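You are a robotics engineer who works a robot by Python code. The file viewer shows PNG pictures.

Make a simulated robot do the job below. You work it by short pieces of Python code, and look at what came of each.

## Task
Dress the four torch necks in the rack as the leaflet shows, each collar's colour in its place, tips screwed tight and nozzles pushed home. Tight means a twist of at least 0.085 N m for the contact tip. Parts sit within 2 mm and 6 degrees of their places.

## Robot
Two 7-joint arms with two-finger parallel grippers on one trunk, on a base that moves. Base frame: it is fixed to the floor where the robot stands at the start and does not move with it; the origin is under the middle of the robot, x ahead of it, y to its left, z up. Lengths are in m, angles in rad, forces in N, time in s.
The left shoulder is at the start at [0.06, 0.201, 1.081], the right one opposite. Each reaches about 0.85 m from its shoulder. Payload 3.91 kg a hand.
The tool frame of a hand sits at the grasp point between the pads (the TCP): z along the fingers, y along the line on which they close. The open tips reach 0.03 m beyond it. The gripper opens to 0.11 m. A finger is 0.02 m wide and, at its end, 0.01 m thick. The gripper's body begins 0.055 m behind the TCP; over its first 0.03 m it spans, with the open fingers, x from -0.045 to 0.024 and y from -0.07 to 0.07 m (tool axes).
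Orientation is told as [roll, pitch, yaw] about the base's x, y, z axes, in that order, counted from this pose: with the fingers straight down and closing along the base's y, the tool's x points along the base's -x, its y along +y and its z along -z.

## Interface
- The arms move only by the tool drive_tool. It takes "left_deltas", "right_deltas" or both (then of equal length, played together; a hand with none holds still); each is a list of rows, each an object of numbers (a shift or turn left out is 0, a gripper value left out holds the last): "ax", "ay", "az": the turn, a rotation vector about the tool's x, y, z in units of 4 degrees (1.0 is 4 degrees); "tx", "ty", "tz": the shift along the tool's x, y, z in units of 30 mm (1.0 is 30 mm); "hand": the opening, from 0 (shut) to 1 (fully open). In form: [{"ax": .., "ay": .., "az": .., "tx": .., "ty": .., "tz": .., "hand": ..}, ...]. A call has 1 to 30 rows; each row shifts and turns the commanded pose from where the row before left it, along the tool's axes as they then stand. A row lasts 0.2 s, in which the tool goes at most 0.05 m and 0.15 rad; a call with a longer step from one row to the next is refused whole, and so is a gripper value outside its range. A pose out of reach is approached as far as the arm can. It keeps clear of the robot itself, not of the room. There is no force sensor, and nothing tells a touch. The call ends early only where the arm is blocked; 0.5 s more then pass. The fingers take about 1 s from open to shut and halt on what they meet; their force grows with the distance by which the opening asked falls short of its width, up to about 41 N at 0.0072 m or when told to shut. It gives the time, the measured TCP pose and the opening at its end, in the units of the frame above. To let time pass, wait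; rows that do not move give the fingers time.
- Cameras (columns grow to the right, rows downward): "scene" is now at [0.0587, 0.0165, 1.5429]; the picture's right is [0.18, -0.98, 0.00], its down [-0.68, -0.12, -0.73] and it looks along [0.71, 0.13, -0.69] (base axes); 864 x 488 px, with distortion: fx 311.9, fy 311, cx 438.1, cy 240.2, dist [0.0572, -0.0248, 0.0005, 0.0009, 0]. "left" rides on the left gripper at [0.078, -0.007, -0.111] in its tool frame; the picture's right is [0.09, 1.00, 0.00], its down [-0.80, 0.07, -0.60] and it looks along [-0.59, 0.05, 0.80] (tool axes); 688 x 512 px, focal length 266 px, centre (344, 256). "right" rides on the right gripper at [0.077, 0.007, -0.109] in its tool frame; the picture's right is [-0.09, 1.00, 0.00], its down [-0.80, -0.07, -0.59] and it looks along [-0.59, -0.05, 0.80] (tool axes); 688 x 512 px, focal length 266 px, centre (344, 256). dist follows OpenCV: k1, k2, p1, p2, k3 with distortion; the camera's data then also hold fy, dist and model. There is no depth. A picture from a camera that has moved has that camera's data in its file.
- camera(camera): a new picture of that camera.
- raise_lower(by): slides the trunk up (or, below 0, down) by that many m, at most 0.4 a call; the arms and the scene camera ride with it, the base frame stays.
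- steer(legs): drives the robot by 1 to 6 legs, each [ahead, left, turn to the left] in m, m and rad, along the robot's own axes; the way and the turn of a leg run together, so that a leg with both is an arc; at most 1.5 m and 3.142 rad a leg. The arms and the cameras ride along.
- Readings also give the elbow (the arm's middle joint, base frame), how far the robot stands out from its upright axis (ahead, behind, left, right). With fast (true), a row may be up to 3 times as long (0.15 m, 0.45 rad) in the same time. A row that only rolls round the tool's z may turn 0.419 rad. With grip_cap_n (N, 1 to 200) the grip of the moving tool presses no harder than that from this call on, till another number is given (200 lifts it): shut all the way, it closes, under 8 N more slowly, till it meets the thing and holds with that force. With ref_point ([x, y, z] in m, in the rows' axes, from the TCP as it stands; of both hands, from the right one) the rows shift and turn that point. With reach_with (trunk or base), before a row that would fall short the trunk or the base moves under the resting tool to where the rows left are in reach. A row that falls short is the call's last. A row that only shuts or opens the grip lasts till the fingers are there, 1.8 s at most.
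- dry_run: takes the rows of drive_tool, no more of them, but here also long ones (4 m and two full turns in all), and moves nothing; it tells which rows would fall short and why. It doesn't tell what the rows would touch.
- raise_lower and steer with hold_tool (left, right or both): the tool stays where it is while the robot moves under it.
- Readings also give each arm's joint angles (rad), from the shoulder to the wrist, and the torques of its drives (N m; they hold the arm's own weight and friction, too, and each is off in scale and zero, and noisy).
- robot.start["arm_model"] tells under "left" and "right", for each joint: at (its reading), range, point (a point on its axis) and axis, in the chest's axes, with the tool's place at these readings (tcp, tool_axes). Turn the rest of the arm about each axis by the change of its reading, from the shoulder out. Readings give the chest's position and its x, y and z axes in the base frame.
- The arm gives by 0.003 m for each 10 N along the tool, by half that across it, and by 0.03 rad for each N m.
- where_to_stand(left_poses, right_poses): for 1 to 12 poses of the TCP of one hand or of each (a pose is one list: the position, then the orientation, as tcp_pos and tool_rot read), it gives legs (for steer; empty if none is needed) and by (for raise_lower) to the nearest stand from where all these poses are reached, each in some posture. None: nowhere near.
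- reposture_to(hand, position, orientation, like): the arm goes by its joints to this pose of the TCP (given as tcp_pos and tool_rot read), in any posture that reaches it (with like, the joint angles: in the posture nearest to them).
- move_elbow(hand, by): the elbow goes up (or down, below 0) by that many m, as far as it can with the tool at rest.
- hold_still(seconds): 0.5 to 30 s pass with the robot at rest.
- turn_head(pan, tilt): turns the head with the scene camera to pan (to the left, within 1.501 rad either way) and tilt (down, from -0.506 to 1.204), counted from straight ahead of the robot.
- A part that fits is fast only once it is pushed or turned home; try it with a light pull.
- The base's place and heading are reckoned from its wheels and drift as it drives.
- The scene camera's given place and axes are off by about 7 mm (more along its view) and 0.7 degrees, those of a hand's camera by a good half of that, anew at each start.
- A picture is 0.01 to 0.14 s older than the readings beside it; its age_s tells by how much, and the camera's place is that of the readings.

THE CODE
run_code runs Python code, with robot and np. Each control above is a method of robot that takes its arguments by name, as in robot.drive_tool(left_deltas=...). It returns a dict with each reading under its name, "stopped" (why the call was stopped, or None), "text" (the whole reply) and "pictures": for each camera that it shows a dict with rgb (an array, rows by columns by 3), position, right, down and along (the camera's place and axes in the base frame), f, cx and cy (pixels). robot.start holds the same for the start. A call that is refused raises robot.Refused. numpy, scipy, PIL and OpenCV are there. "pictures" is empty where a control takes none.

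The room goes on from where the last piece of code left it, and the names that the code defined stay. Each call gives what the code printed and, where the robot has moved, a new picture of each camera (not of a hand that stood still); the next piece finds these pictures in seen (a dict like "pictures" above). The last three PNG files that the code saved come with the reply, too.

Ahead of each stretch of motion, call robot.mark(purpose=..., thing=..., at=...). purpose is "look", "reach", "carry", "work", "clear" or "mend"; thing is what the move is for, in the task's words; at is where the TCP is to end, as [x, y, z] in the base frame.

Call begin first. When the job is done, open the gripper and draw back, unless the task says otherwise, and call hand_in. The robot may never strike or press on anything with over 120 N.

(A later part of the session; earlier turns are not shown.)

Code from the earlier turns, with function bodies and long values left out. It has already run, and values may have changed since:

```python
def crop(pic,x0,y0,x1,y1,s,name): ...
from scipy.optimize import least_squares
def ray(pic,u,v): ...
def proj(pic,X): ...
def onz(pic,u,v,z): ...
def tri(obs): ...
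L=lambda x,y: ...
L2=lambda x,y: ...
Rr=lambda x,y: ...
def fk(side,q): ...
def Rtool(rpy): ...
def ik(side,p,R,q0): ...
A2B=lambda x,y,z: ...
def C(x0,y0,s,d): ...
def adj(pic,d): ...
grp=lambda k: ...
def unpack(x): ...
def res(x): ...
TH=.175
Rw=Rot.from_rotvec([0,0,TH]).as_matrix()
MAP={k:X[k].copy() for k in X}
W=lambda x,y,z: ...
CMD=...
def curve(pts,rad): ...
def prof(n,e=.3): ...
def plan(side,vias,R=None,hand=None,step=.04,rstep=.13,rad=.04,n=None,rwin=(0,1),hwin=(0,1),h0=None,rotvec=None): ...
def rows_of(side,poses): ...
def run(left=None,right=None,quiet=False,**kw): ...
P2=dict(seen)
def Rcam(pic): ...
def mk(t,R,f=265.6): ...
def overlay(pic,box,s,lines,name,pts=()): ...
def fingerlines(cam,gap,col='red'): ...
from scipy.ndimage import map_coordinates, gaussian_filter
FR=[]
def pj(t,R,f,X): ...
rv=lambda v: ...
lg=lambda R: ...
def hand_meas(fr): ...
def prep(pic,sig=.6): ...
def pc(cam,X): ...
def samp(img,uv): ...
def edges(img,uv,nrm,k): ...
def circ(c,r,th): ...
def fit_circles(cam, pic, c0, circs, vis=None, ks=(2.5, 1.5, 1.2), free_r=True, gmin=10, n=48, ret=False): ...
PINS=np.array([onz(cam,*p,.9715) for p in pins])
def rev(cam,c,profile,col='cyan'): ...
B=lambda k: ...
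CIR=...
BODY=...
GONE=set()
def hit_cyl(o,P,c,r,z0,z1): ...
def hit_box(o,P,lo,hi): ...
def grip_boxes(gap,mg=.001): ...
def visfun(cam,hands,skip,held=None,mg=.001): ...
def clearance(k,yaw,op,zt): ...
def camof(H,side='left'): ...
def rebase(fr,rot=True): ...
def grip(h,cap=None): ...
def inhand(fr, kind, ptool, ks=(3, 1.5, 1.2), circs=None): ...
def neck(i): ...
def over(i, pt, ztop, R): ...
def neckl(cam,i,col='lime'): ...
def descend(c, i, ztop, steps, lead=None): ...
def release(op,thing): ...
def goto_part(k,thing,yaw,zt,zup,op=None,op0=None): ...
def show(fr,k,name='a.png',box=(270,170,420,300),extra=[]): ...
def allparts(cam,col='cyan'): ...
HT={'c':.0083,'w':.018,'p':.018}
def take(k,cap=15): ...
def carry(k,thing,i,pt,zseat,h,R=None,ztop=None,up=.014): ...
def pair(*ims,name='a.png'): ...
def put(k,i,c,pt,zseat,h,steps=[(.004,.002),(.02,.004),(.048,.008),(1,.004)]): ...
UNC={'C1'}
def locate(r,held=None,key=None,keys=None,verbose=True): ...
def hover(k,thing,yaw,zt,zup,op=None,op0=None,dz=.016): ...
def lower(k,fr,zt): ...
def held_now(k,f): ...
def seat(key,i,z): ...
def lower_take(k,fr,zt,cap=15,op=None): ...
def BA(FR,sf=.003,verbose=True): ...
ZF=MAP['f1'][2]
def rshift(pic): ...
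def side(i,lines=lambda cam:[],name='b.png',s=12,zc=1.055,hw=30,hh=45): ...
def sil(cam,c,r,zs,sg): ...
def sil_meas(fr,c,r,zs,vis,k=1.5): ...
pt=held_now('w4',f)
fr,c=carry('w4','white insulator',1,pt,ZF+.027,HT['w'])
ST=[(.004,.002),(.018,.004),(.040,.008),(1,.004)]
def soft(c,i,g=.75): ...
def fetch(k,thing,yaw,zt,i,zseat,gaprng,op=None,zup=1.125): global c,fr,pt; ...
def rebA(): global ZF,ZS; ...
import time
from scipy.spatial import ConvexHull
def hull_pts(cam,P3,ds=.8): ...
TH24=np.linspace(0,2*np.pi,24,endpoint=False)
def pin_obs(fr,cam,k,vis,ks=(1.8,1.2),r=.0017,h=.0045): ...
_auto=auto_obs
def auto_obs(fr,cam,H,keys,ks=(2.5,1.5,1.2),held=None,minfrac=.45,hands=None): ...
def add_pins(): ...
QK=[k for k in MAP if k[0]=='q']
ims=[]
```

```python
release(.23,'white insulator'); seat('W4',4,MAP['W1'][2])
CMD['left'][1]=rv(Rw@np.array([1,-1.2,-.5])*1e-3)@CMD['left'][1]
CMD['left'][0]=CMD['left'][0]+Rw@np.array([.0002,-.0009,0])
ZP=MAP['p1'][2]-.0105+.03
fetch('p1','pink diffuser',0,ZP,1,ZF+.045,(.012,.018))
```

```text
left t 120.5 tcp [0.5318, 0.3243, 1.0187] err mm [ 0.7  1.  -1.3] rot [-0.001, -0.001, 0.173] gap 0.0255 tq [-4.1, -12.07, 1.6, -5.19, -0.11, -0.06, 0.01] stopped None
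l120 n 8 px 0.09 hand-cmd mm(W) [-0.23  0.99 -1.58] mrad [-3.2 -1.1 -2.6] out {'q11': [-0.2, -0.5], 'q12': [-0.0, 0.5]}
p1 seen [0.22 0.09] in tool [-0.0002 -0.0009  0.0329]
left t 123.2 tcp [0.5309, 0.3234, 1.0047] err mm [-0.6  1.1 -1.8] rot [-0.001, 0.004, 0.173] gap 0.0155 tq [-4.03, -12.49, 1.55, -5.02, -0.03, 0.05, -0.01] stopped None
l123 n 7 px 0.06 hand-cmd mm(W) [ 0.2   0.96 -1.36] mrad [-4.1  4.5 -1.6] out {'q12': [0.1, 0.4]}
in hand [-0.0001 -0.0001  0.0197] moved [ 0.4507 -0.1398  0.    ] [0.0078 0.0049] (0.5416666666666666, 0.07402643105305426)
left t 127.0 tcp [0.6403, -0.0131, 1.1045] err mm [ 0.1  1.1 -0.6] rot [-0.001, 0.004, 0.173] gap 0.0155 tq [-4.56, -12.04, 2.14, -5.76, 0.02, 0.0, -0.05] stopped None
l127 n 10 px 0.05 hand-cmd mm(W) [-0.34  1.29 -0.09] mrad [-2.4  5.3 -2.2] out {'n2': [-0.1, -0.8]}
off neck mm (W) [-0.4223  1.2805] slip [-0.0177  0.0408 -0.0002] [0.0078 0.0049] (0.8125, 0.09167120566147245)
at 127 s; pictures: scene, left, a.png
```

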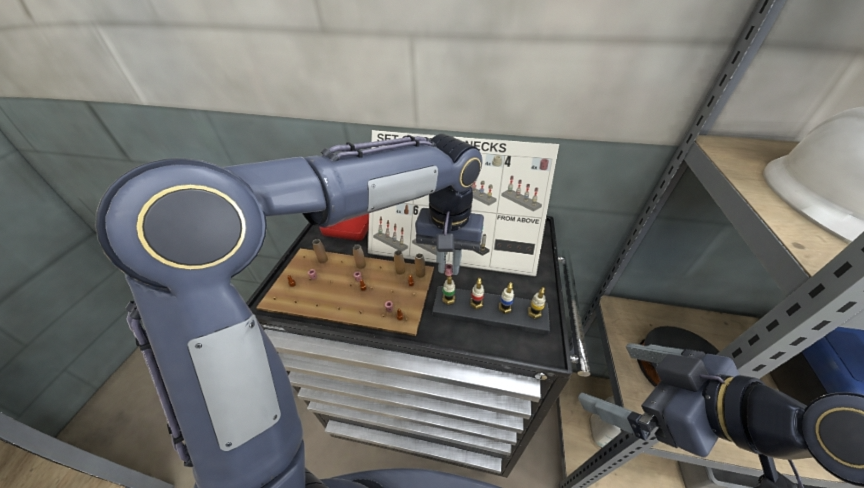

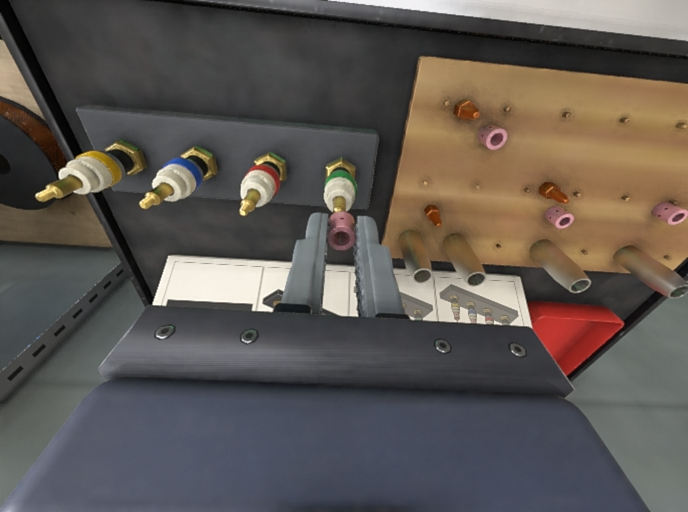

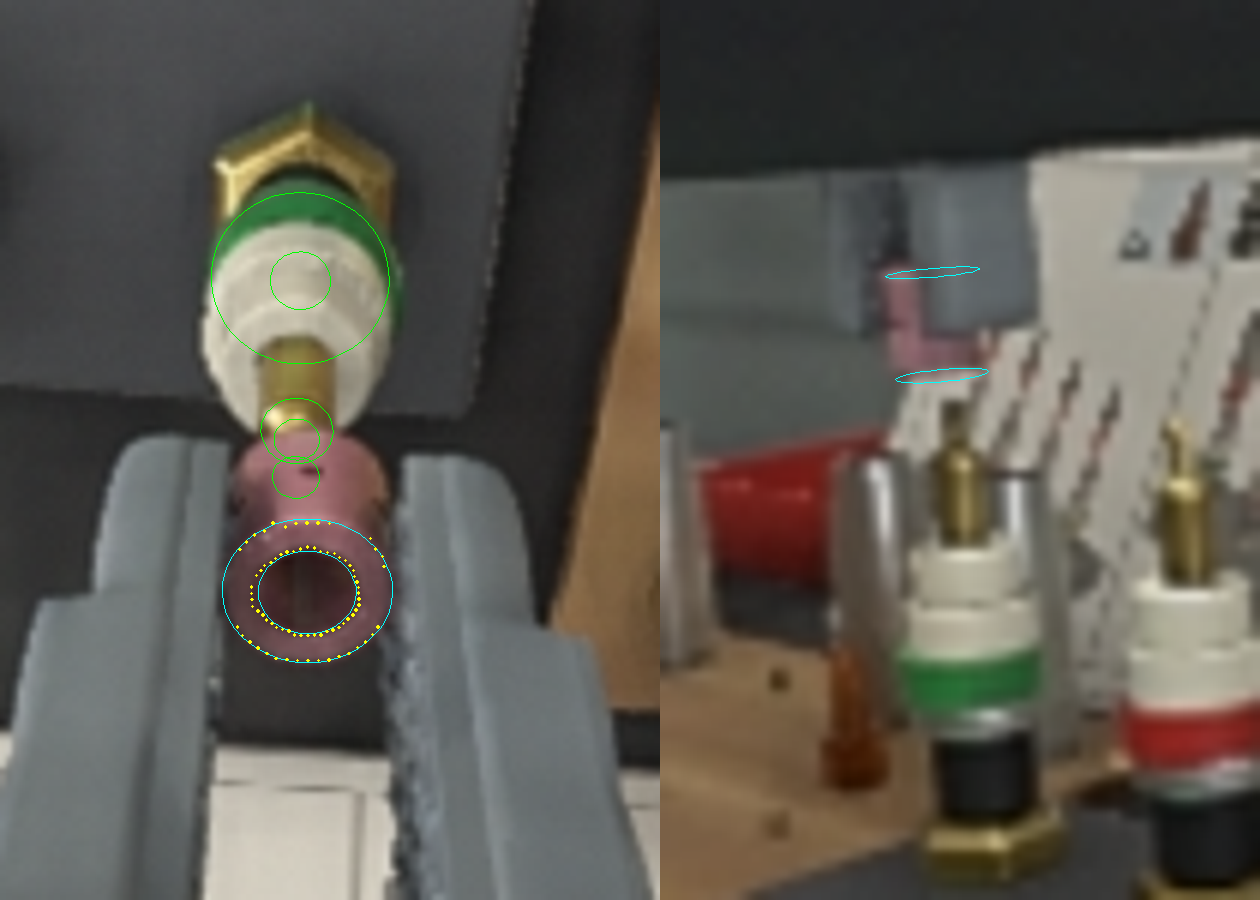

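```python
SP=[(.002,.001),(.004,.002),(.018,.004),(.026,.005),(1,.003)]
fr=put('p1',1,soft(c,1,.85),pt,ZF+.0448,HT['p'],SP)
```

```text
left t 129.2 tcp [0.641, -0.0137, 1.0737] err mm [0.3 1.6 0.2] rot [-0.003, 0.004, 0.173] gap 0.0155 tq [-4.21, -11.37, 1.99, -5.31, -0.11, 0.11, 0.05] stopped None
l129 n 9 px 0.17 hand-cmd mm(W) [-0.5   1.28  0.32] mrad [-3.3  4.5 -2.4] out {'q01': [-0.4, 0.4], 'q04': [0.4, 0.3], 'q05': [0.4, -0.7]}
expected top: off mm [-0.2263  0.1281] above flange 45.21854231442202
at 129 s; pictures: scene, left, a.png
```

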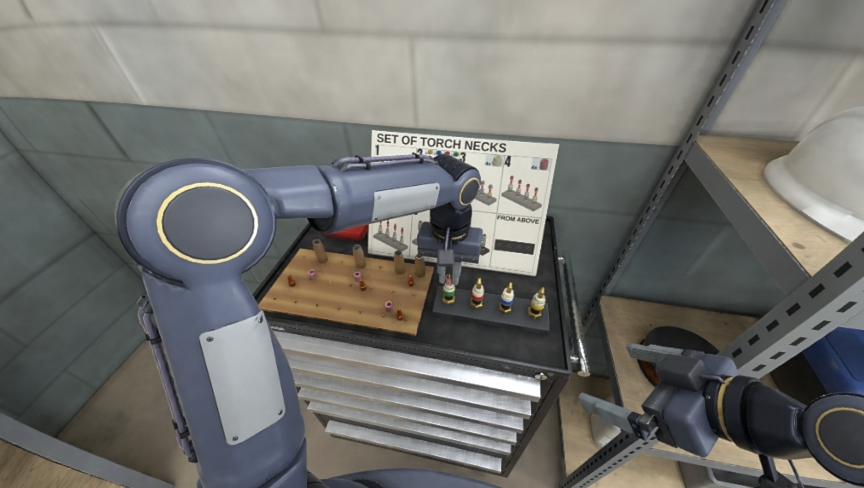

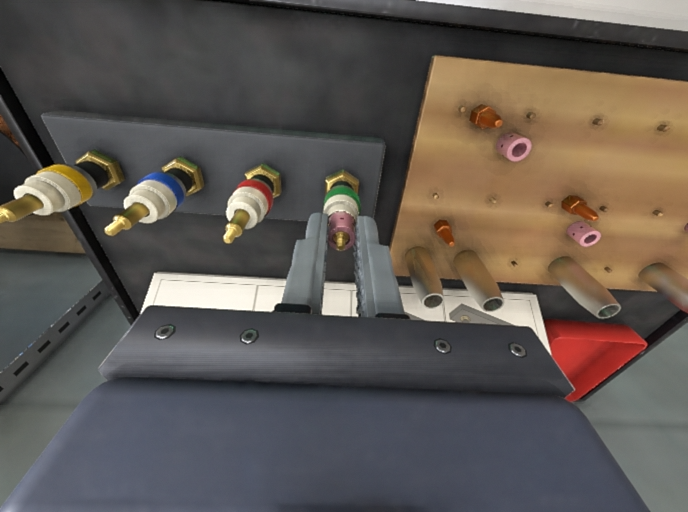

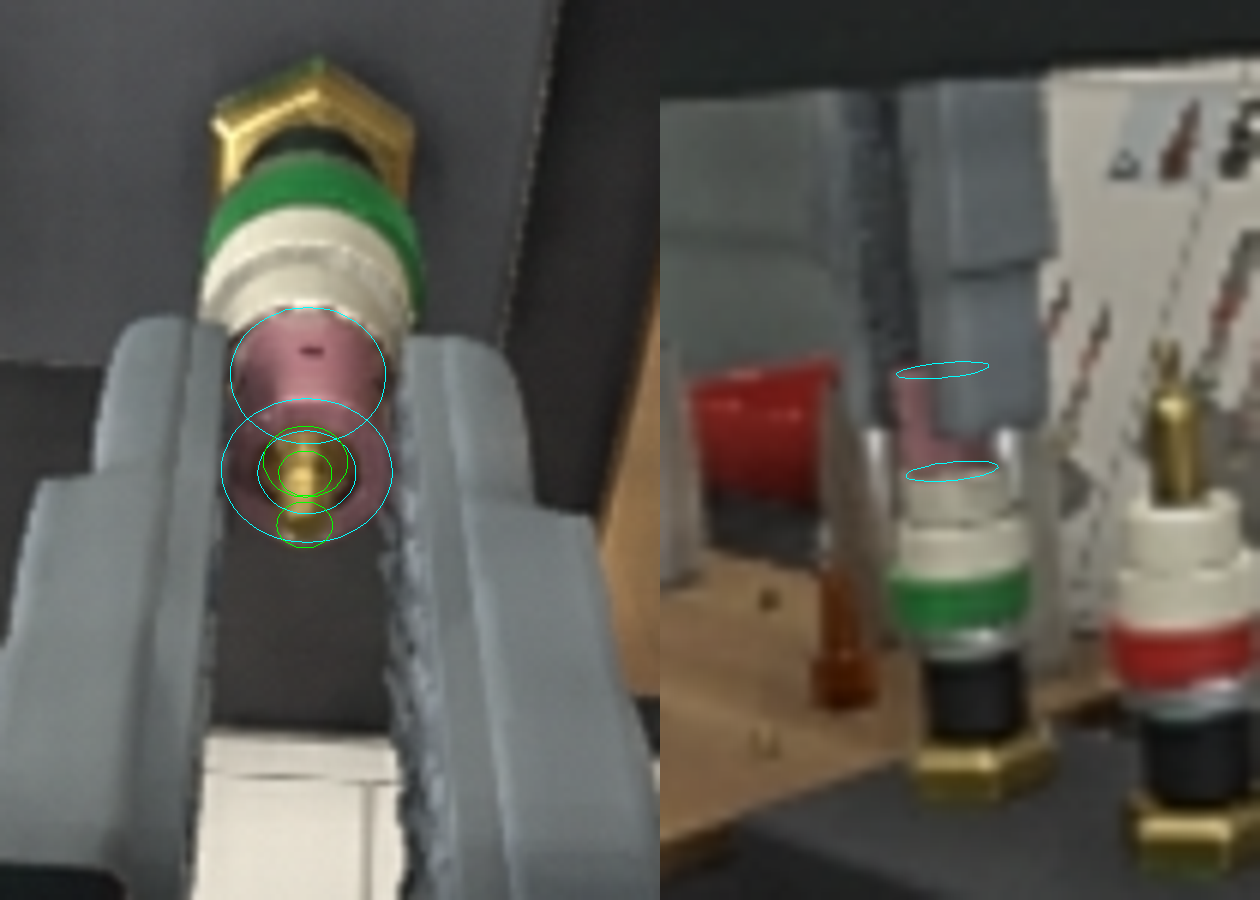

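```python
release(.23,'pink diffuser'); seat('P1',1,ZF+.045)
CMD['left'][0]=CMD['left'][0]+Rw@np.array([0,.0008,0])
fetch('p2','pink diffuser',0,ZP,2,ZF+.045,(.012,.018))
```

```text
left t 133.8 tcp [0.5959, 0.3085, 1.0186] err mm [ 0.4 -0.8 -1.4] rot [-0.002, 0.0, 0.172] gap 0.0256 tq [-4.64, -14.56, 1.97, -5.44, -0.11, -0.05, 0.02] stopped None
l134 n 11 px 0.12 hand-cmd mm(W) [-0.66  0.35 -1.14] mrad [-2.3  2.1 -2. ] out {'q10': [-0.6, 0.0], 'q11': [0.0, 1.2]}
p2 seen [-0.02 -0.15] in tool [-0.0007 -0.0003  0.0334]
left t 136.2 tcp [0.5962, 0.3091, 1.0052] err mm [ 0.   0.1 -0.9] rot [-0.001, -0.005, 0.173] gap 0.0147 tq [-4.35, -14.63, 1.8, -5.33, -0.07, -0.08, 0.02] stopped None
l136 n 7 px 0.13 hand-cmd mm(W) [-0.06  0.29 -0.99] mrad [-1.6 -3.  -2.5] out {'q11': [0.4, 0.8]}
in hand [ 0.0003 -0.0001  0.0197] moved [ 0.3751 -0.1159  0.    ] [0.0077 0.0048] (0.4583333333333333, 0.10247053556415012)
left t 140.5 tcp [0.6504, -0.0736, 1.1044] err mm [-0.9 -0.4 -0.7] rot [-0.001, -0.003, 0.173] gap 0.0147 tq [-4.55, -13.27, 2.39, -6.27, -0.01, 0.02, -0.03] stopped None
l140 n 7 px 0.07 hand-cmd mm(W) [-0.84  0.23 -0.32] mrad [-0.  -2.3 -2.1] out {'P1': [-0.4, 0.8]}
off neck mm (W) [-0.6146  0.3347] slip [-0.1824  0.1056  0.0004] [0.0078 0.0049] (0.6875, 0.10134839238051935)
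at 140 s; pictures: scene, left, a.png
```

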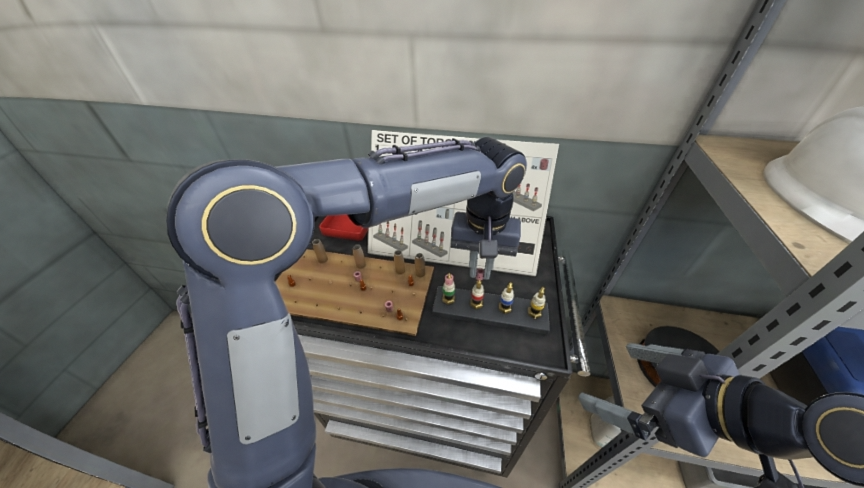

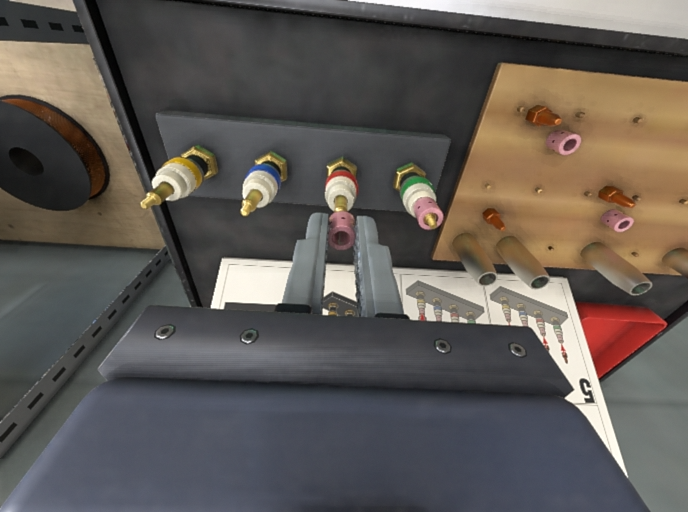

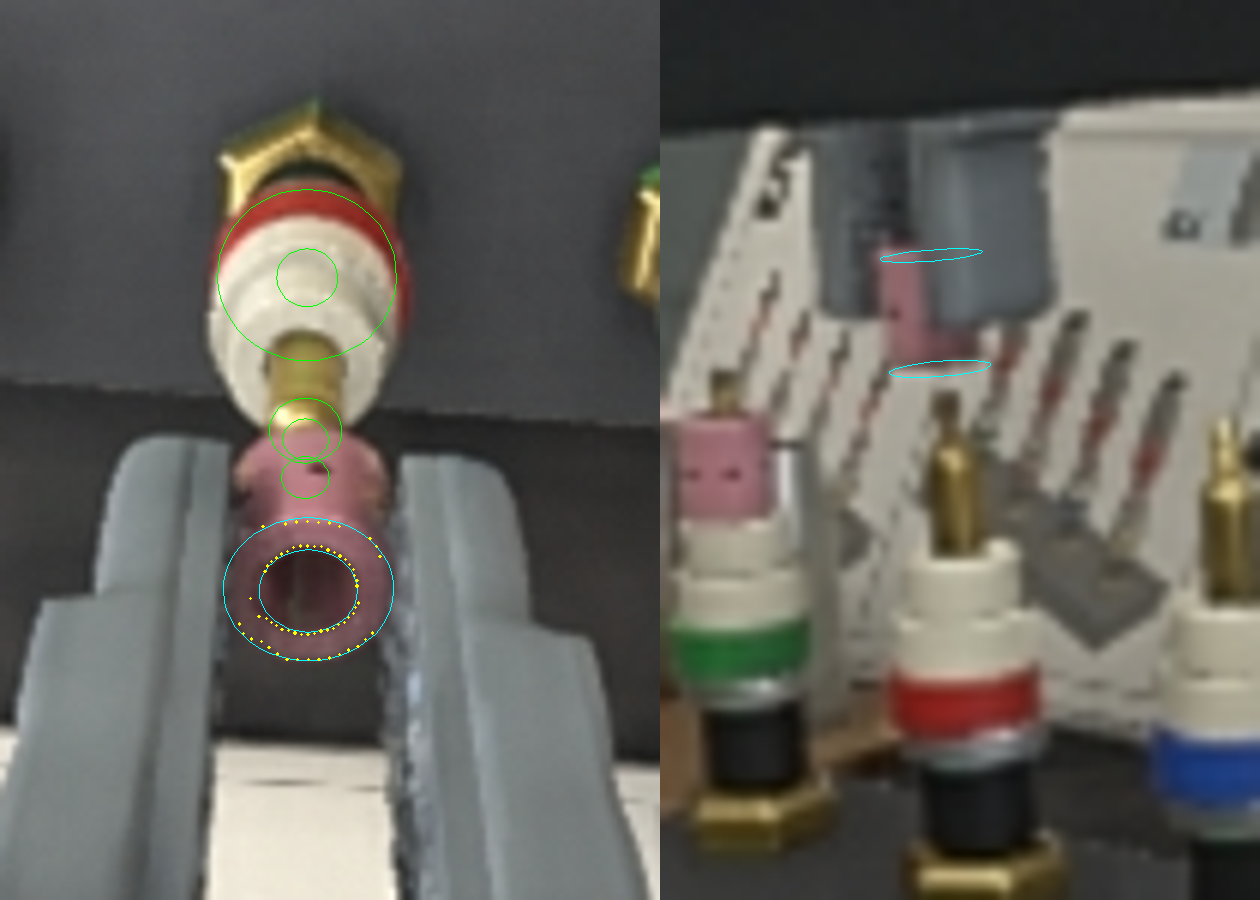

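```python
SP=[(.004,.002),(.018,.004),(.026,.005),(1,.003)]
fr=put('p2',2,soft(c,2,.85),pt,ZF+.0448,HT['p'],SP)
```

```text
left t 142.5 tcp [0.6518, -0.0743, 1.0745] err mm [-0.1 -0.9  0.8] rot [-0.001, -0.003, 0.175] gap 0.0147 tq [-4.47, -12.56, 2.26, -5.48, 0.02, 0.04, 0.02] stopped None
l142 n 7 px 0.1 hand-cmd mm(W) [-0.79  0.2  -0.03] mrad [ 0.1 -2.7 -1.2] out {'P1': [-0.3, 0.5]}
expected top: off mm [-0.2185 -0.0843] above flange 45.083308948475235
at 143 s; pictures: scene, left, a.png
```

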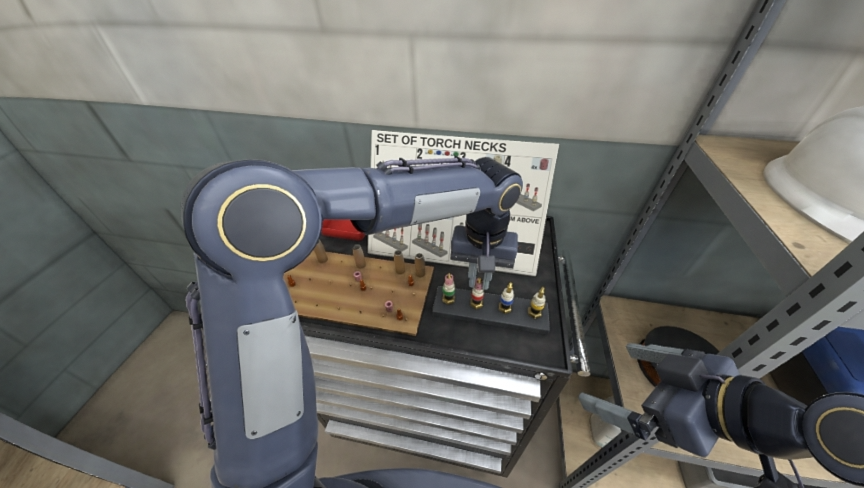

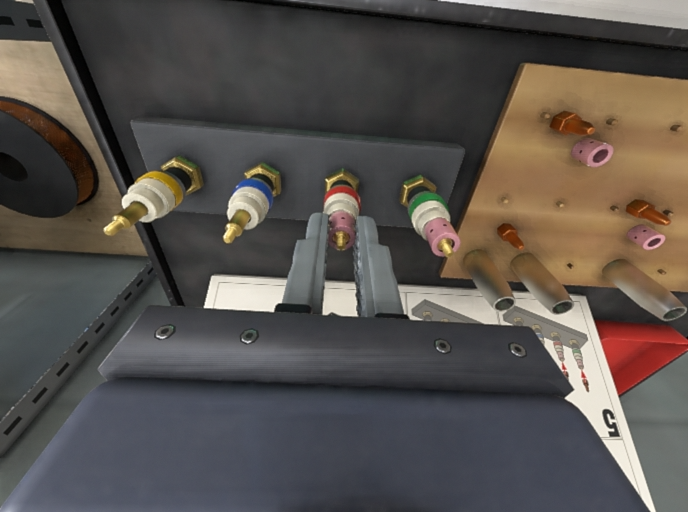

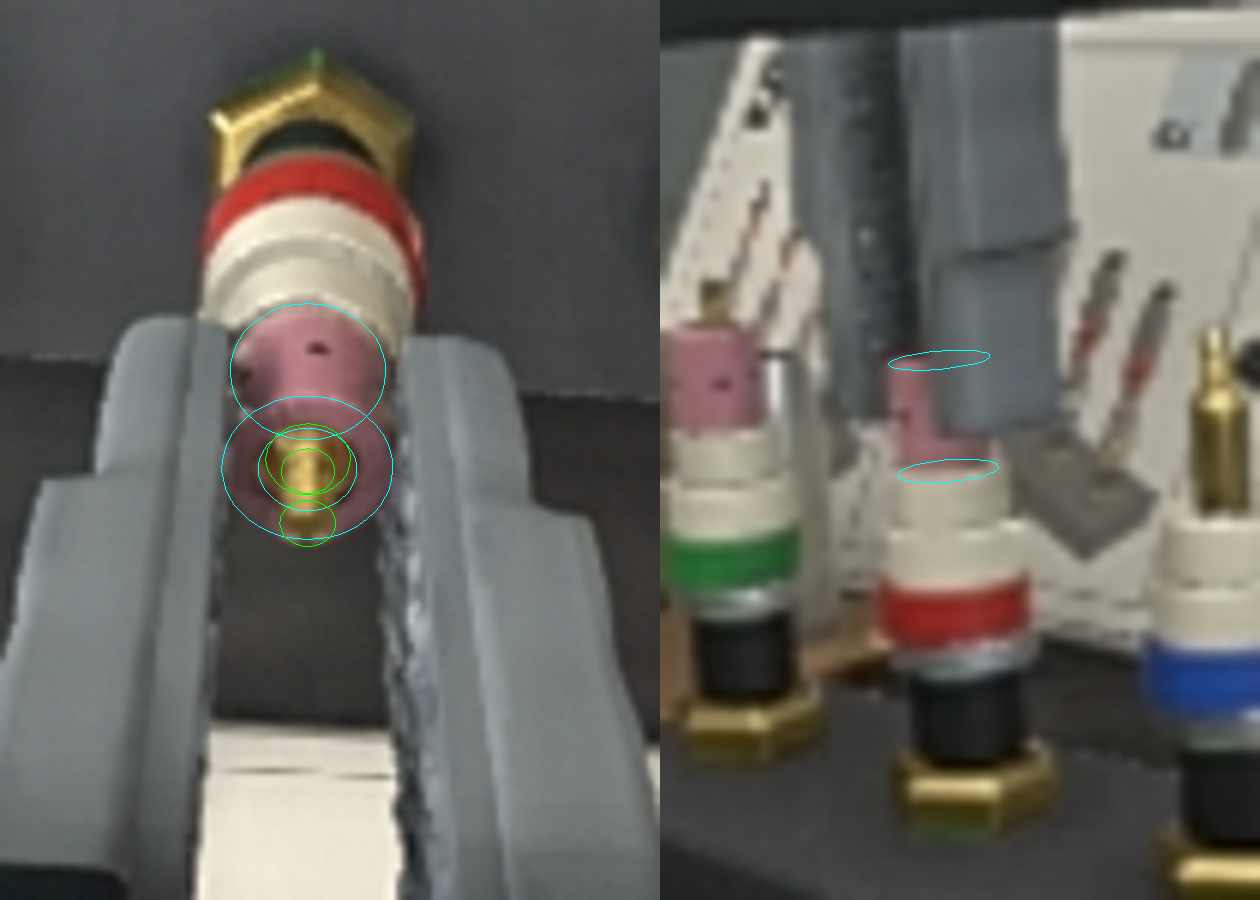

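```python
release(.23,'pink diffuser'); seat('P2',2,ZF+.045)
CMD['left'][0]=CMD['left'][0]+Rw@np.array([-.0005,.0002,-.0004])
fetch('p3','pink diffuser',.1,ZP,3,ZF+.045,(.012,.018))
```

```text
left t 147.0 tcp [0.6277, 0.207, 1.0191] err mm [ 0.4  0.2 -0.9] rot [0.001, -0.003, 0.272] gap 0.0248 tq [-4.46, -12.56, 2.09, -5.22, -0.07, 0.02, -0.02] stopped None
l147 n 11 px 0.18 hand-cmd mm(W) [-0.53 -0.24  0.25] mrad [-0.2 -0.2 -1.7] out {'q03': [-1.3, 0.2], 'q06': [0.3, -0.4]}
p3 seen [ 0.1  -0.05] in tool [-0.0005  0.0002  0.0347]
left t 149.2 tcp [0.6287, 0.2068, 1.0037] err mm [ 0.9 -0.3 -1. ] rot [0.001, 0.001, 0.275] gap 0.0151 tq [-4.78, -12.03, 1.96, -4.8, 0.12, 0.06, -0.01] stopped None
l149 n 11 px 0.16 hand-cmd mm(W) [ 0.04  0.28 -0.12] mrad [-0.9  2.9  0.7] out {'q03': [-0.7, -0.3], 'q06': [0.5, -0.2], 'q07': [-0.2, 0.8], 'q10': [0.9, 0.0], 'q11': [-1.5, -0.3], 'q13': [0.4, 0.8]}
in hand [ 0.001  -0.      0.0191] moved [-0.5116  0.3186  0.    ] [0.0075 0.0048] (0.3958333333333333, 0.05970913175884093)
left t 153.2 tcp [0.6634, -0.1318, 1.1054] err mm [0.7 0.3 0.9] rot [-0.005, 0.001, 0.179] gap 0.0151 tq [-4.59, -14.7, 2.16, -5.76, 0.06, -0.08, -0.07] stopped None
l153 n 6 px 0.05 hand-cmd mm(W) [-0.03 -0.01 -0.03] mrad [-4.7  1.8  3.5] out {'P1': [-0.5, 0.7], 'P2': [-0.4, 0.5]}
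off neck mm (W) [ 0.0463 -0.1194] slip [-0.111  -0.0145 -0.0001] [0.0078 0.0048] (0.6979166666666666, 0.08006723952919569)
at 153 s; pictures: scene, left, a.png
```

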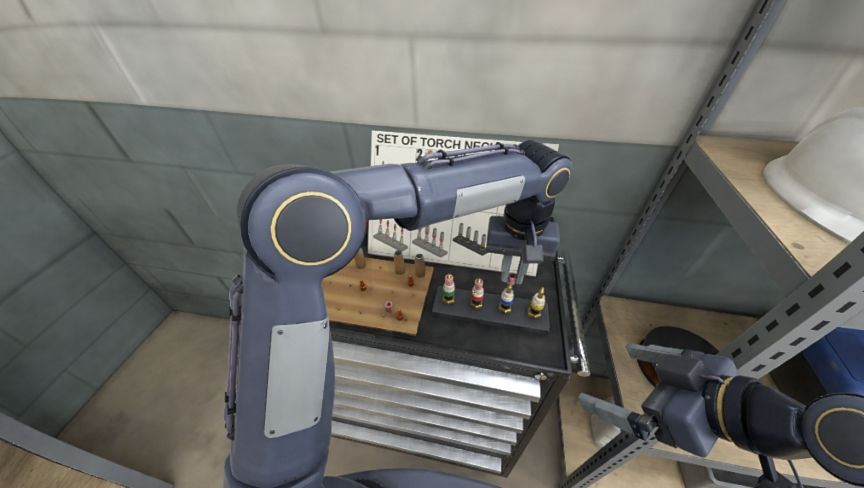

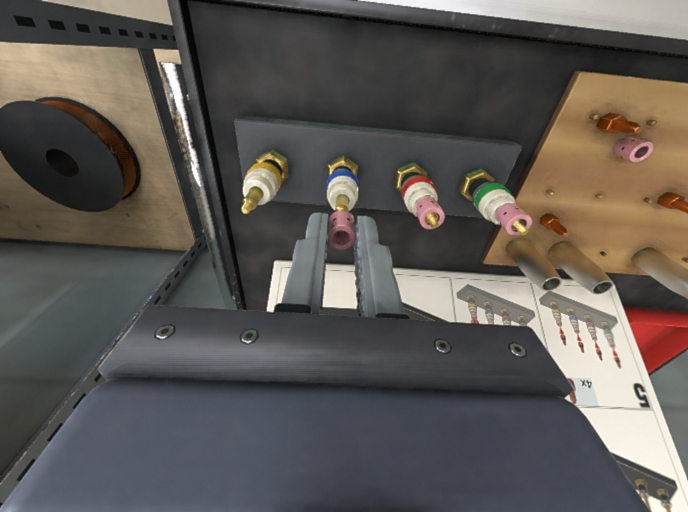

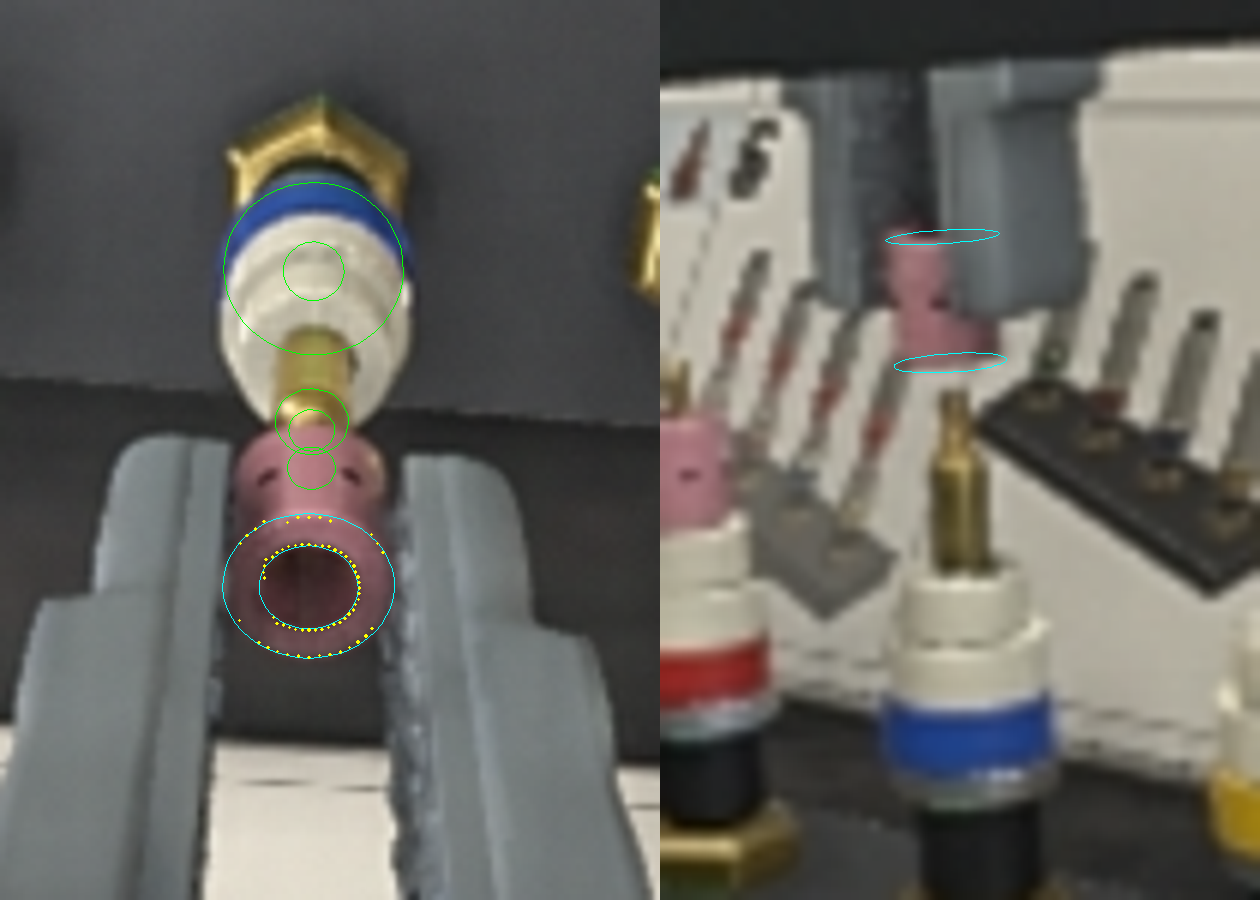

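```python
fr=put('p3',3,soft(c,3,.85),pt,ZF+.0448,HT['p'],SP)
```

```text
left t 155.3 tcp [0.6627, -0.1317, 1.0733] err mm [0.1 0.4 0.4] rot [-0.005, -0.001, 0.179] gap 0.0151 tq [-3.9, -14.49, 1.76, -4.95, -0.07, 0.33, -0.05] stopped None
l155 n 4 px 0.26 hand-cmd mm(W) [-0.54 -0.07  0.93] mrad [-5.4  0.9  4.3] out {'P1': [-0.6, 0.4]}
expected top: off mm [-0.5919 -0.0731] above flange 45.75627038170027
at 155 s; pictures: scene, left, a.png
```

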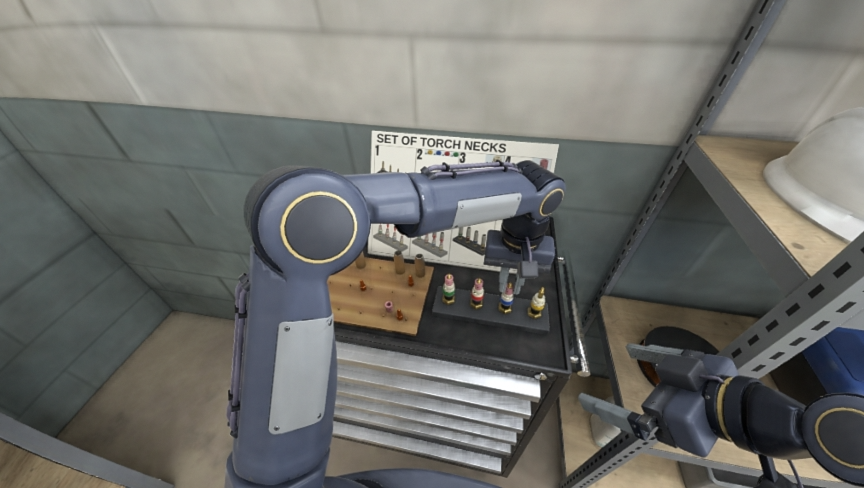

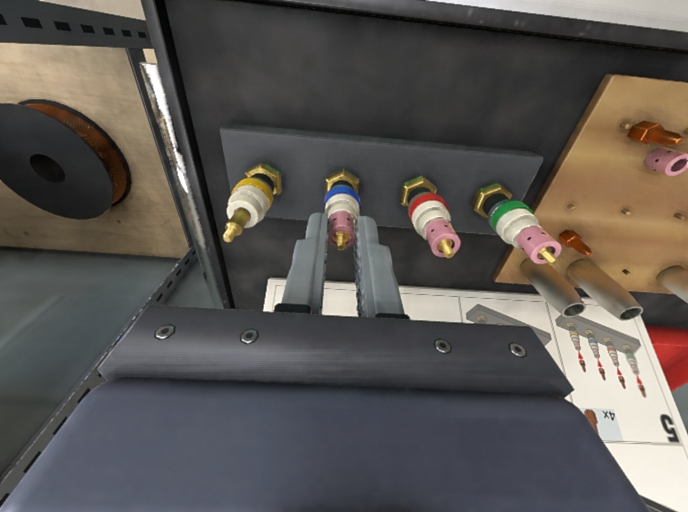

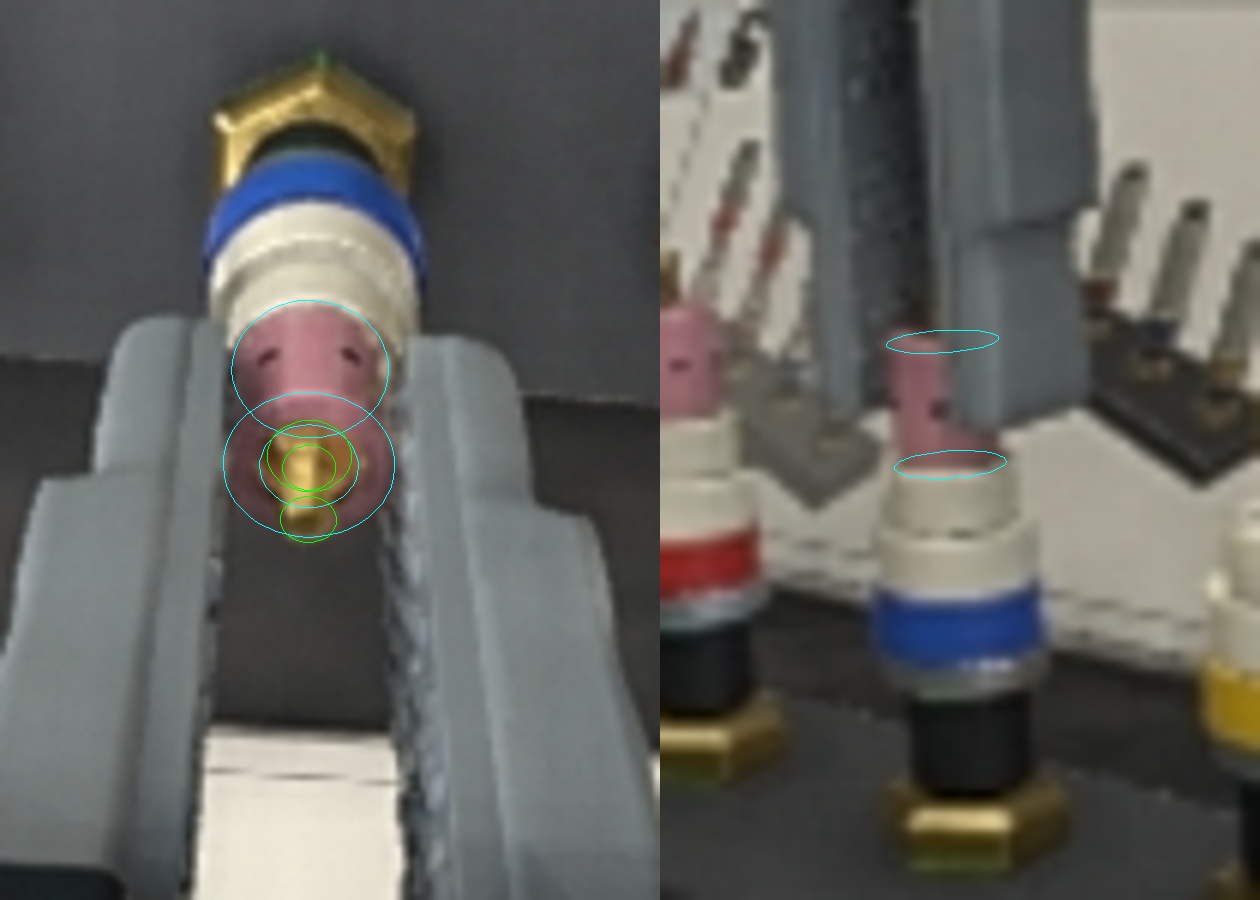

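```python
release(.23,'pink diffuser'); seat('P3',3,ZF+.045)
fetch('p4','pink diffuser',.3,ZP,4,ZF+.045,(.012,.018))
```

```text
left t 159.3 tcp [0.5787, 0.0989, 1.0197] err mm [-0.2 -0.  -0.3] rot [-0.004, 0.0, 0.473] gap 0.0254 tq [-3.53, -9.33, 1.71, -5.43, -0.03, -0.08, -0.01] stopped None
l159 n 8 px 0.14 hand-cmd mm(W) [-0.65 -0.04 -0.25] mrad [-6.9 -1.5 -3.5] out {'q01': [-0.0, 0.5]}
p4 seen [ 0.32 -0.08] in tool [-0.0007  0.0001  0.0343]
left t 162.0 tcp [0.5813, 0.0988, 1.0062] err mm [ 1.8 -0.3  1. ] rot [-0.002, 0.003, 0.47] gap 0.0148 tq [-3.08, -9.79, 1.72, -4.43, 0.0, 0.26, -0.08] stopped None
l162 n 6 px 0.16 hand-cmd mm(W) [-0.04 -0.11  0.16] mrad [-5.   3.8 -4.2] out {'q01': [0.2, 0.5]}
in hand [-0.0001 -0.0001  0.0199] moved [ 0.6646 -0.1163  0.    ] [0.0084 0.005 ] (0.3645833333333333, 0.06126530825971125)
left t 165.8 tcp [0.6727, -0.1904, 1.1053] err mm [ 0.3  0.8 -0. ] rot [-0.008, 0.001, 0.171] gap 0.0148 tq [-4.95, -16.09, 2.17, -5.83, 0.03, -0.06, 0.0] stopped None
l166 n 5 px 0.53 hand-cmd mm(W) [0.8  1.38 0.52] mrad [-6.6  2.5 -2.6] out {'C4': [-0.1, 2.8], 'W4': [-0.0, -1.4], 'P1': [0.2, -0.8], 'P2': [0.1, -1.1], 'P3': [0.2, -1.2]}
off neck mm (W) [0.8002 1.2541] slip [-0.0495  0.0029 -0.0001] [0.0078 0.0049] (0.6875, 0.07221491736142796)
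at 166 s; pictures: scene, left, a.png
```

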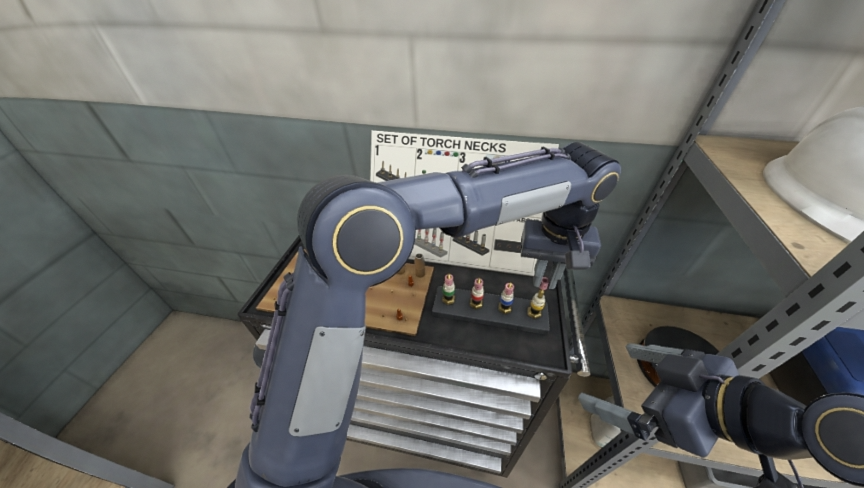

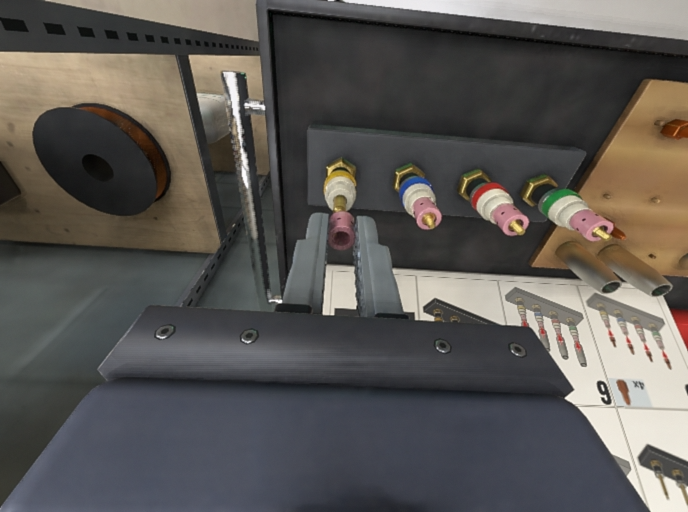

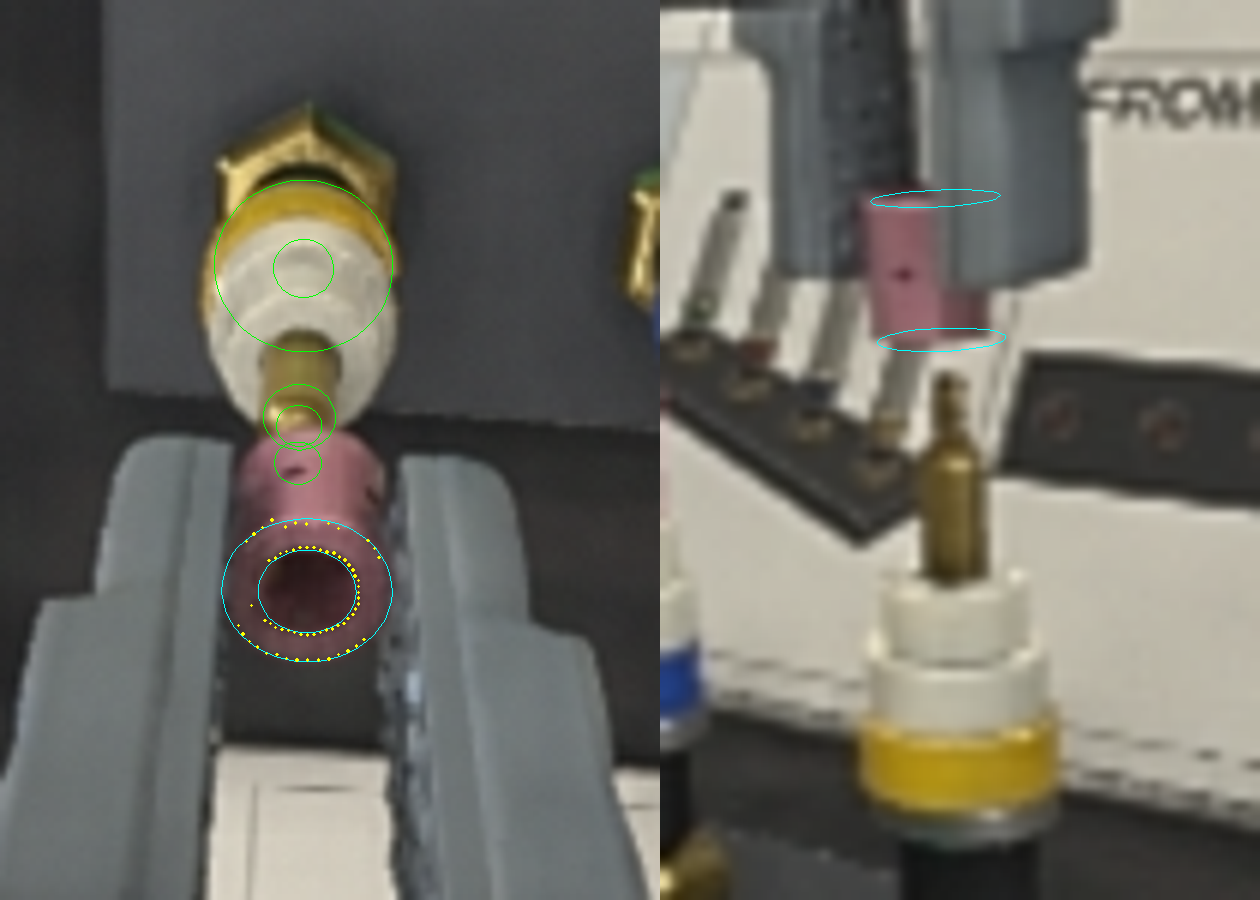

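```python
CIR.pop('C',None); CIR['W_']=CIR.pop('W')
for f in FR:
    for k in list(f['obs']):
        if k[0]=='C' and 'W'+k[1] in f.get('have',()): f['obs'].pop(k)
        if k[0]=='W' and 'P'+k[1] in f.get('have',()): f['obs'].pop(k)
def gray(pic):
    if '_y' not in pic: pic['_y']=gaussian_filter(np.asarray(pic['rgb'],float).mean(2),.8)
    return pic['_y']
sg1=lambda img,uv:map_coordinates(img,[uv[:,1]-.5,uv[:,0]-.5],order=1,mode='nearest')
def seg(a,b,d): n=int(np.linalg.norm(b-a)/d); return [a+(b-a)*t for t in np.linspace(0,1,n+1)]
def make_patches():
    P=[]
    for a,b in(('rFL','rFR'),('rFR','rBR'),('rBR','rBL'),('rBL','rFL')): P+=seg(MAP[a],MAP[b],.011)[:-1]
    for a,b in(('bFL','bFR'),('bFR','bBR'),('bBL','bFL')): P+=[p+[0,0,.0006] for p in seg(MAP[a],MAP[b],.02)]
    for i in(1,2,3,4):
        for a in(-1.05,0,1.05): P.append(np.r_[neck(i)[:2],MAP['rFL'][2]+.006]-.0135*np.array([np.cos(TH+a),np.sin(TH+a),0]))
    P+=[MAP[k]-[0,0,.002] for k in QK]
    return np.array(P)
def fvis(f,cam,H,P3,mg=.002):
    G0=set(GONE); GONE.clear(); GONE.update(f.get('gone',set())|{k for k in MAP if 'have' in f and k not in f['have']}|({k for k in MAP if k[0] in 'CWPTN'} if 'have' not in f else set()))
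    hd=f.get('held'); hd=(hd[0],H[0]+H[1]@hd[1]) if hd else None
    o=cam['position']; ok=np.ones(len(P3),bool); p,R=H
    for lo,hi in grip_boxes(f['S']['left_finger_gap'],mg): ok&=~hit_box((o-p)@R,(P3-p)@R,lo,hi)
    for k,c in [(k,MAP[k]) for k in MAP if k not in GONE and grp(k) in BODY]+([hd] if hd else []):
        for r,a,b in BODY[grp(k)]: ok&=~hit_cyl(o,P3,c,r+mg*.5,c[2]+a,c[2]+b)
    GONE.clear(); GONE.update(G0)
    uv=pc(cam,P3); return ok&((P3-o)@cam['along']>.03)&(uv[:,0]>4)&(uv[:,0]<684)&(uv[:,1]>4)&(uv[:,1]<305)
gg=np.linspace(-.0035,.0035,11); GRID=np.array([[a,b,0] for a in gg for b in gg]); CORN=np.array([[a,b,0] for a in(-.004,0,.004) for b in(-.004,0,.004)])
def pvis(f,cam,H): return fvis(f,cam,H,(PATCH[:,None]+CORN).reshape(-1,3)).reshape(-1,9).all(1)
def set_refs(keys):
    global PATCH,REFS
    PATCH=make_patches(); REFS=[(f,pvis(f,f['C'],f['H'])) for f in FR if f['key'] in keys]
def patch_obs(fr,cam,H):
    v=pvis(fr,cam,H); I=gray(fr['pic']); out=[]
    for j in np.nonzero(v)[0]:
        Xp=PATCH[j]; d0=cam['position']-Xp; dist=np.linalg.norm(d0)
        if dist>.33: continue
        cand=[(np.linalg.norm((f['C']['position']-Xp)/np.linalg.norm(f['C']['position']-Xp)-d0/dist)+.1*abs(np.log(np.linalg.norm(f['C']['position']-Xp)/dist)),n) for n,(f,vv) in enumerate(REFS) if vv[j] and f is not fr]
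        if not cand: continue
        ang,n=min(cand); f=REFS[n][0]
        if ang>.35: continue
        T=sg1(gray(f['pic']),pc(f['C'],Xp+GRID)); T=T-T.mean()
        if T.std()<2.5: continue
        uv=pc(cam,Xp+GRID); d=np.zeros(2)
        for it in range(8):
            u=uv+d; a=sg1(I,u); gx=sg1(I,u+[.5,0])-sg1(I,u-[.5,0]); gy=sg1(I,u+[0,.5])-sg1(I,u-[0,.5])
            B=np.c_[T/np.linalg.norm(T),np.ones(len(T))/np.sqrt(len(T))]; pr=lambda y:y-B@(B.T@y)
            J=np.c_[pr(gx),pr(gy)]; e=pr(a); Hs=J.T@J; lam=np.trace(Hs)*.03
            st=-np.linalg.solve(Hs+lam*np.eye(2),J.T@e+lam*d*.3); d+=np.clip(st,-1,1)
            if np.abs(st).max()<.01: break
        ncc=np.corrcoef(a,T)[0,1]
        if ncc<.85 or np.abs(d).max()>3.5: continue
        w,V=np.linalg.eigh(Hs); s2=(e**2).sum()/12
        sig=np.sqrt(s2/w+(.08+.8*ang)**2)
        if w[0]<.2*w[1]: sig[0]=30
        out.append((Xp,pc(cam,Xp)[0]+d,(V/sig).T))
    return out
def refine(fr,verbose=True):
    a,b=hand_meas(fr); p0=(a[0]+b[0])/2; Rm=rv(lg(b[1]@a[1].T)*.65)@a[1]; H=(p0,Rm); held=fr.get('held')
    for ks in((4,2.5,1.5),(1.5,1.2),(1.5,1.2)):
        hd=(held[0],H[0]+H[1]@held[1]) if held else None
        G0=set(GONE); GONE.clear(); GONE.update(fr['gone']|{k for k in MAP if k not in fr['have']})
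        ob=auto_obs(fr,camof(H),H,[k for k in MAP if k[0]!='q'],ks=ks,held=hd); GONE.clear(); GONE.update(G0)
        po=patch_obs(fr,camof(H),H)
        Pw=np.array([MAP[k] for k in ob]+[o[0] for o in po]).reshape(-1,3); uv=np.array([v[0] for v in ob.values()]+[o[1] for o in po]).reshape(-1,2)
        Wt=np.array([np.eye(2)/(v[1]+.05+(1.5 if k in UNC else 0)) for k,v in ob.items()]+[o[2] for o in po]).reshape(-1,2,2)
        def f(x):
            Hh=(p0+x[:3],rv(x[3:])@Rm); return np.r_[np.einsum('nij,nj->ni',Wt,pc(camof(Hh),Pw)-uv).ravel(),x[:3]/.0005,x[3:]/.0012]
        s=least_squares(f,np.r_[H[0]-p0,lg(H[1]@Rm.T)],loss='soft_l1',x_scale=1e-3); H=(p0+s.x[:3],rv(s.x[3:])@Rm)
    fr.update(H=H,C=camof(H),obs=ob,po=po); e=pc(fr['C'],Pw)-uv; fr['e']=dict(zip(ob,e)); sd=np.sqrt(np.diag(np.linalg.inv(s.jac.T@s.jac)))
    if verbose: print(fr['key'],'n',len(ob),len(po),'chi',np.sqrt(np.mean(s.fun**2)).round(2),'sd',(sd[:3]*1e3).round(2),'hand-cmd mm(W)',((H[0]-CMD['left'][0])@Rw*1e3).round(2),'mrad',(lg(H[1]@CMD['left'][1].T)@Rw*1e3).round(1),'out',{k:v.round(1).tolist() for k,v in fr['e'].items() if np.abs(v).max()>.4})
    return fr
def locate(r,held=None,key=None,verbose=True):
    pic=r['pictures'].get('left') or robot.camera(camera='left')['pictures']['left']
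    fr=dict(key=key or 'l%.0f'%r['time'],cam='left',pic=pic,st=1,S={k:v for k,v in r.items() if k!='pictures'},obs={},gone=set(GONE),have=set(MAP),held=held)
    return refine(fr,verbose)
for f in FR:
    if f['key'] in('l8','l9'): f['gone']=set()
    if f['key'] in('l10','l13','l15'): f['gone']={'green'}; f['held']=('green',np.array([.0004,0,.0237]))
    if f['key'] in('l20','l23'): f['gone']={'green'}
    if f['key'] in('l25','l29','l32'): f['gone']={'green','red'}; f['held']=('red',np.array([-.001,0,.0242]))
    if f['key'] in('l20','l23','l25','l29','l32'): f['have']={k for k in MAP if k[0] not in 'CWPTN' or k=='C1'}
set_refs({'l2','l8','l9','l13','l15','l20','l23','l29','l32','l36','l39','l43','l49','l52','l55','l64','l69','l75','l88','l104','l120'})
for f in FR:
    if f['key'] in('l69','l81','l95','l111','l127','l140','l153'):
        g_=dict(f); H0=f['H']; REFS0=REFS; REFS=[x for x in REFS if x[0] is not f]; refine(g_,False); REFS=REFS0; print(f['key'],len(g_['po']),((g_['H'][0]-H0[0])@Rw*1e3).round(2),(lg(g_['H'][1]@H0[1].T)@Rw*1e3).round(1))
f=refine(FR[-2]); pt=held_now('p4',f); fr=refine(FR[-1])
c,pt2,rr,q,pts=inhand(fr,'p',pt); print('off neck mm (W)',((c-neck(4))@Rw*1e3)[:2])
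overlay(fr['pic'],(280,60,688,310),3.5,neckl(fr['C'],4),'a.png',[(np.array([o[1] for o in fr['po']]),'yellow')]);
```

```text
l69 59 [-0.06 -0.06  0.  ] [ 0.1 -0.1 -0.2]
l81 56 [-0.03  0.01 -0.13] [ 0.3 -0.3 -0.1]
l95 48 [-0.04 -0.09 -0.47] [ 1.5 -0.2 -0.4]
l111 38 [-0.21  0.29 -0.4 ] [ 0.4 -0.9 -1.4]
l127 61 [0.21 0.1  0.1 ] [-0.3  0.7  0.3]
l140 58 [ 0.15  0.04 -0.21] [ 0.4 -0.1  0.3]
l153 50 [ 0.12 -0.04 -0.15] [ 0.6  1.8 -0. ]
l162 n 0 36 chi 0.92 sd [0.07 0.09 0.16] hand-cmd mm(W) [ -40.63  301.8  -100.38] mrad [ -4.1   4.  295.4] out {}
in hand [ 0.0002 -0.0001  0.0195] moved [ 0.7636 -0.3142  0.    ] [0.0083 0.0049] (0.3645833333333333, 0.07251122932199945)
l166 n 4 37 chi 1.24 sd [0.21 0.17 0.22] hand-cmd mm(W) [-0.57  1.22  0.86] mrad [-6.6  3.8 -4.5] out {'P1': [-1.0, 0.3], 'P2': [-0.8, 0.1]}
off neck mm (W) [-0.8712  1.0804]
at 166 s; pictures: a.png
```

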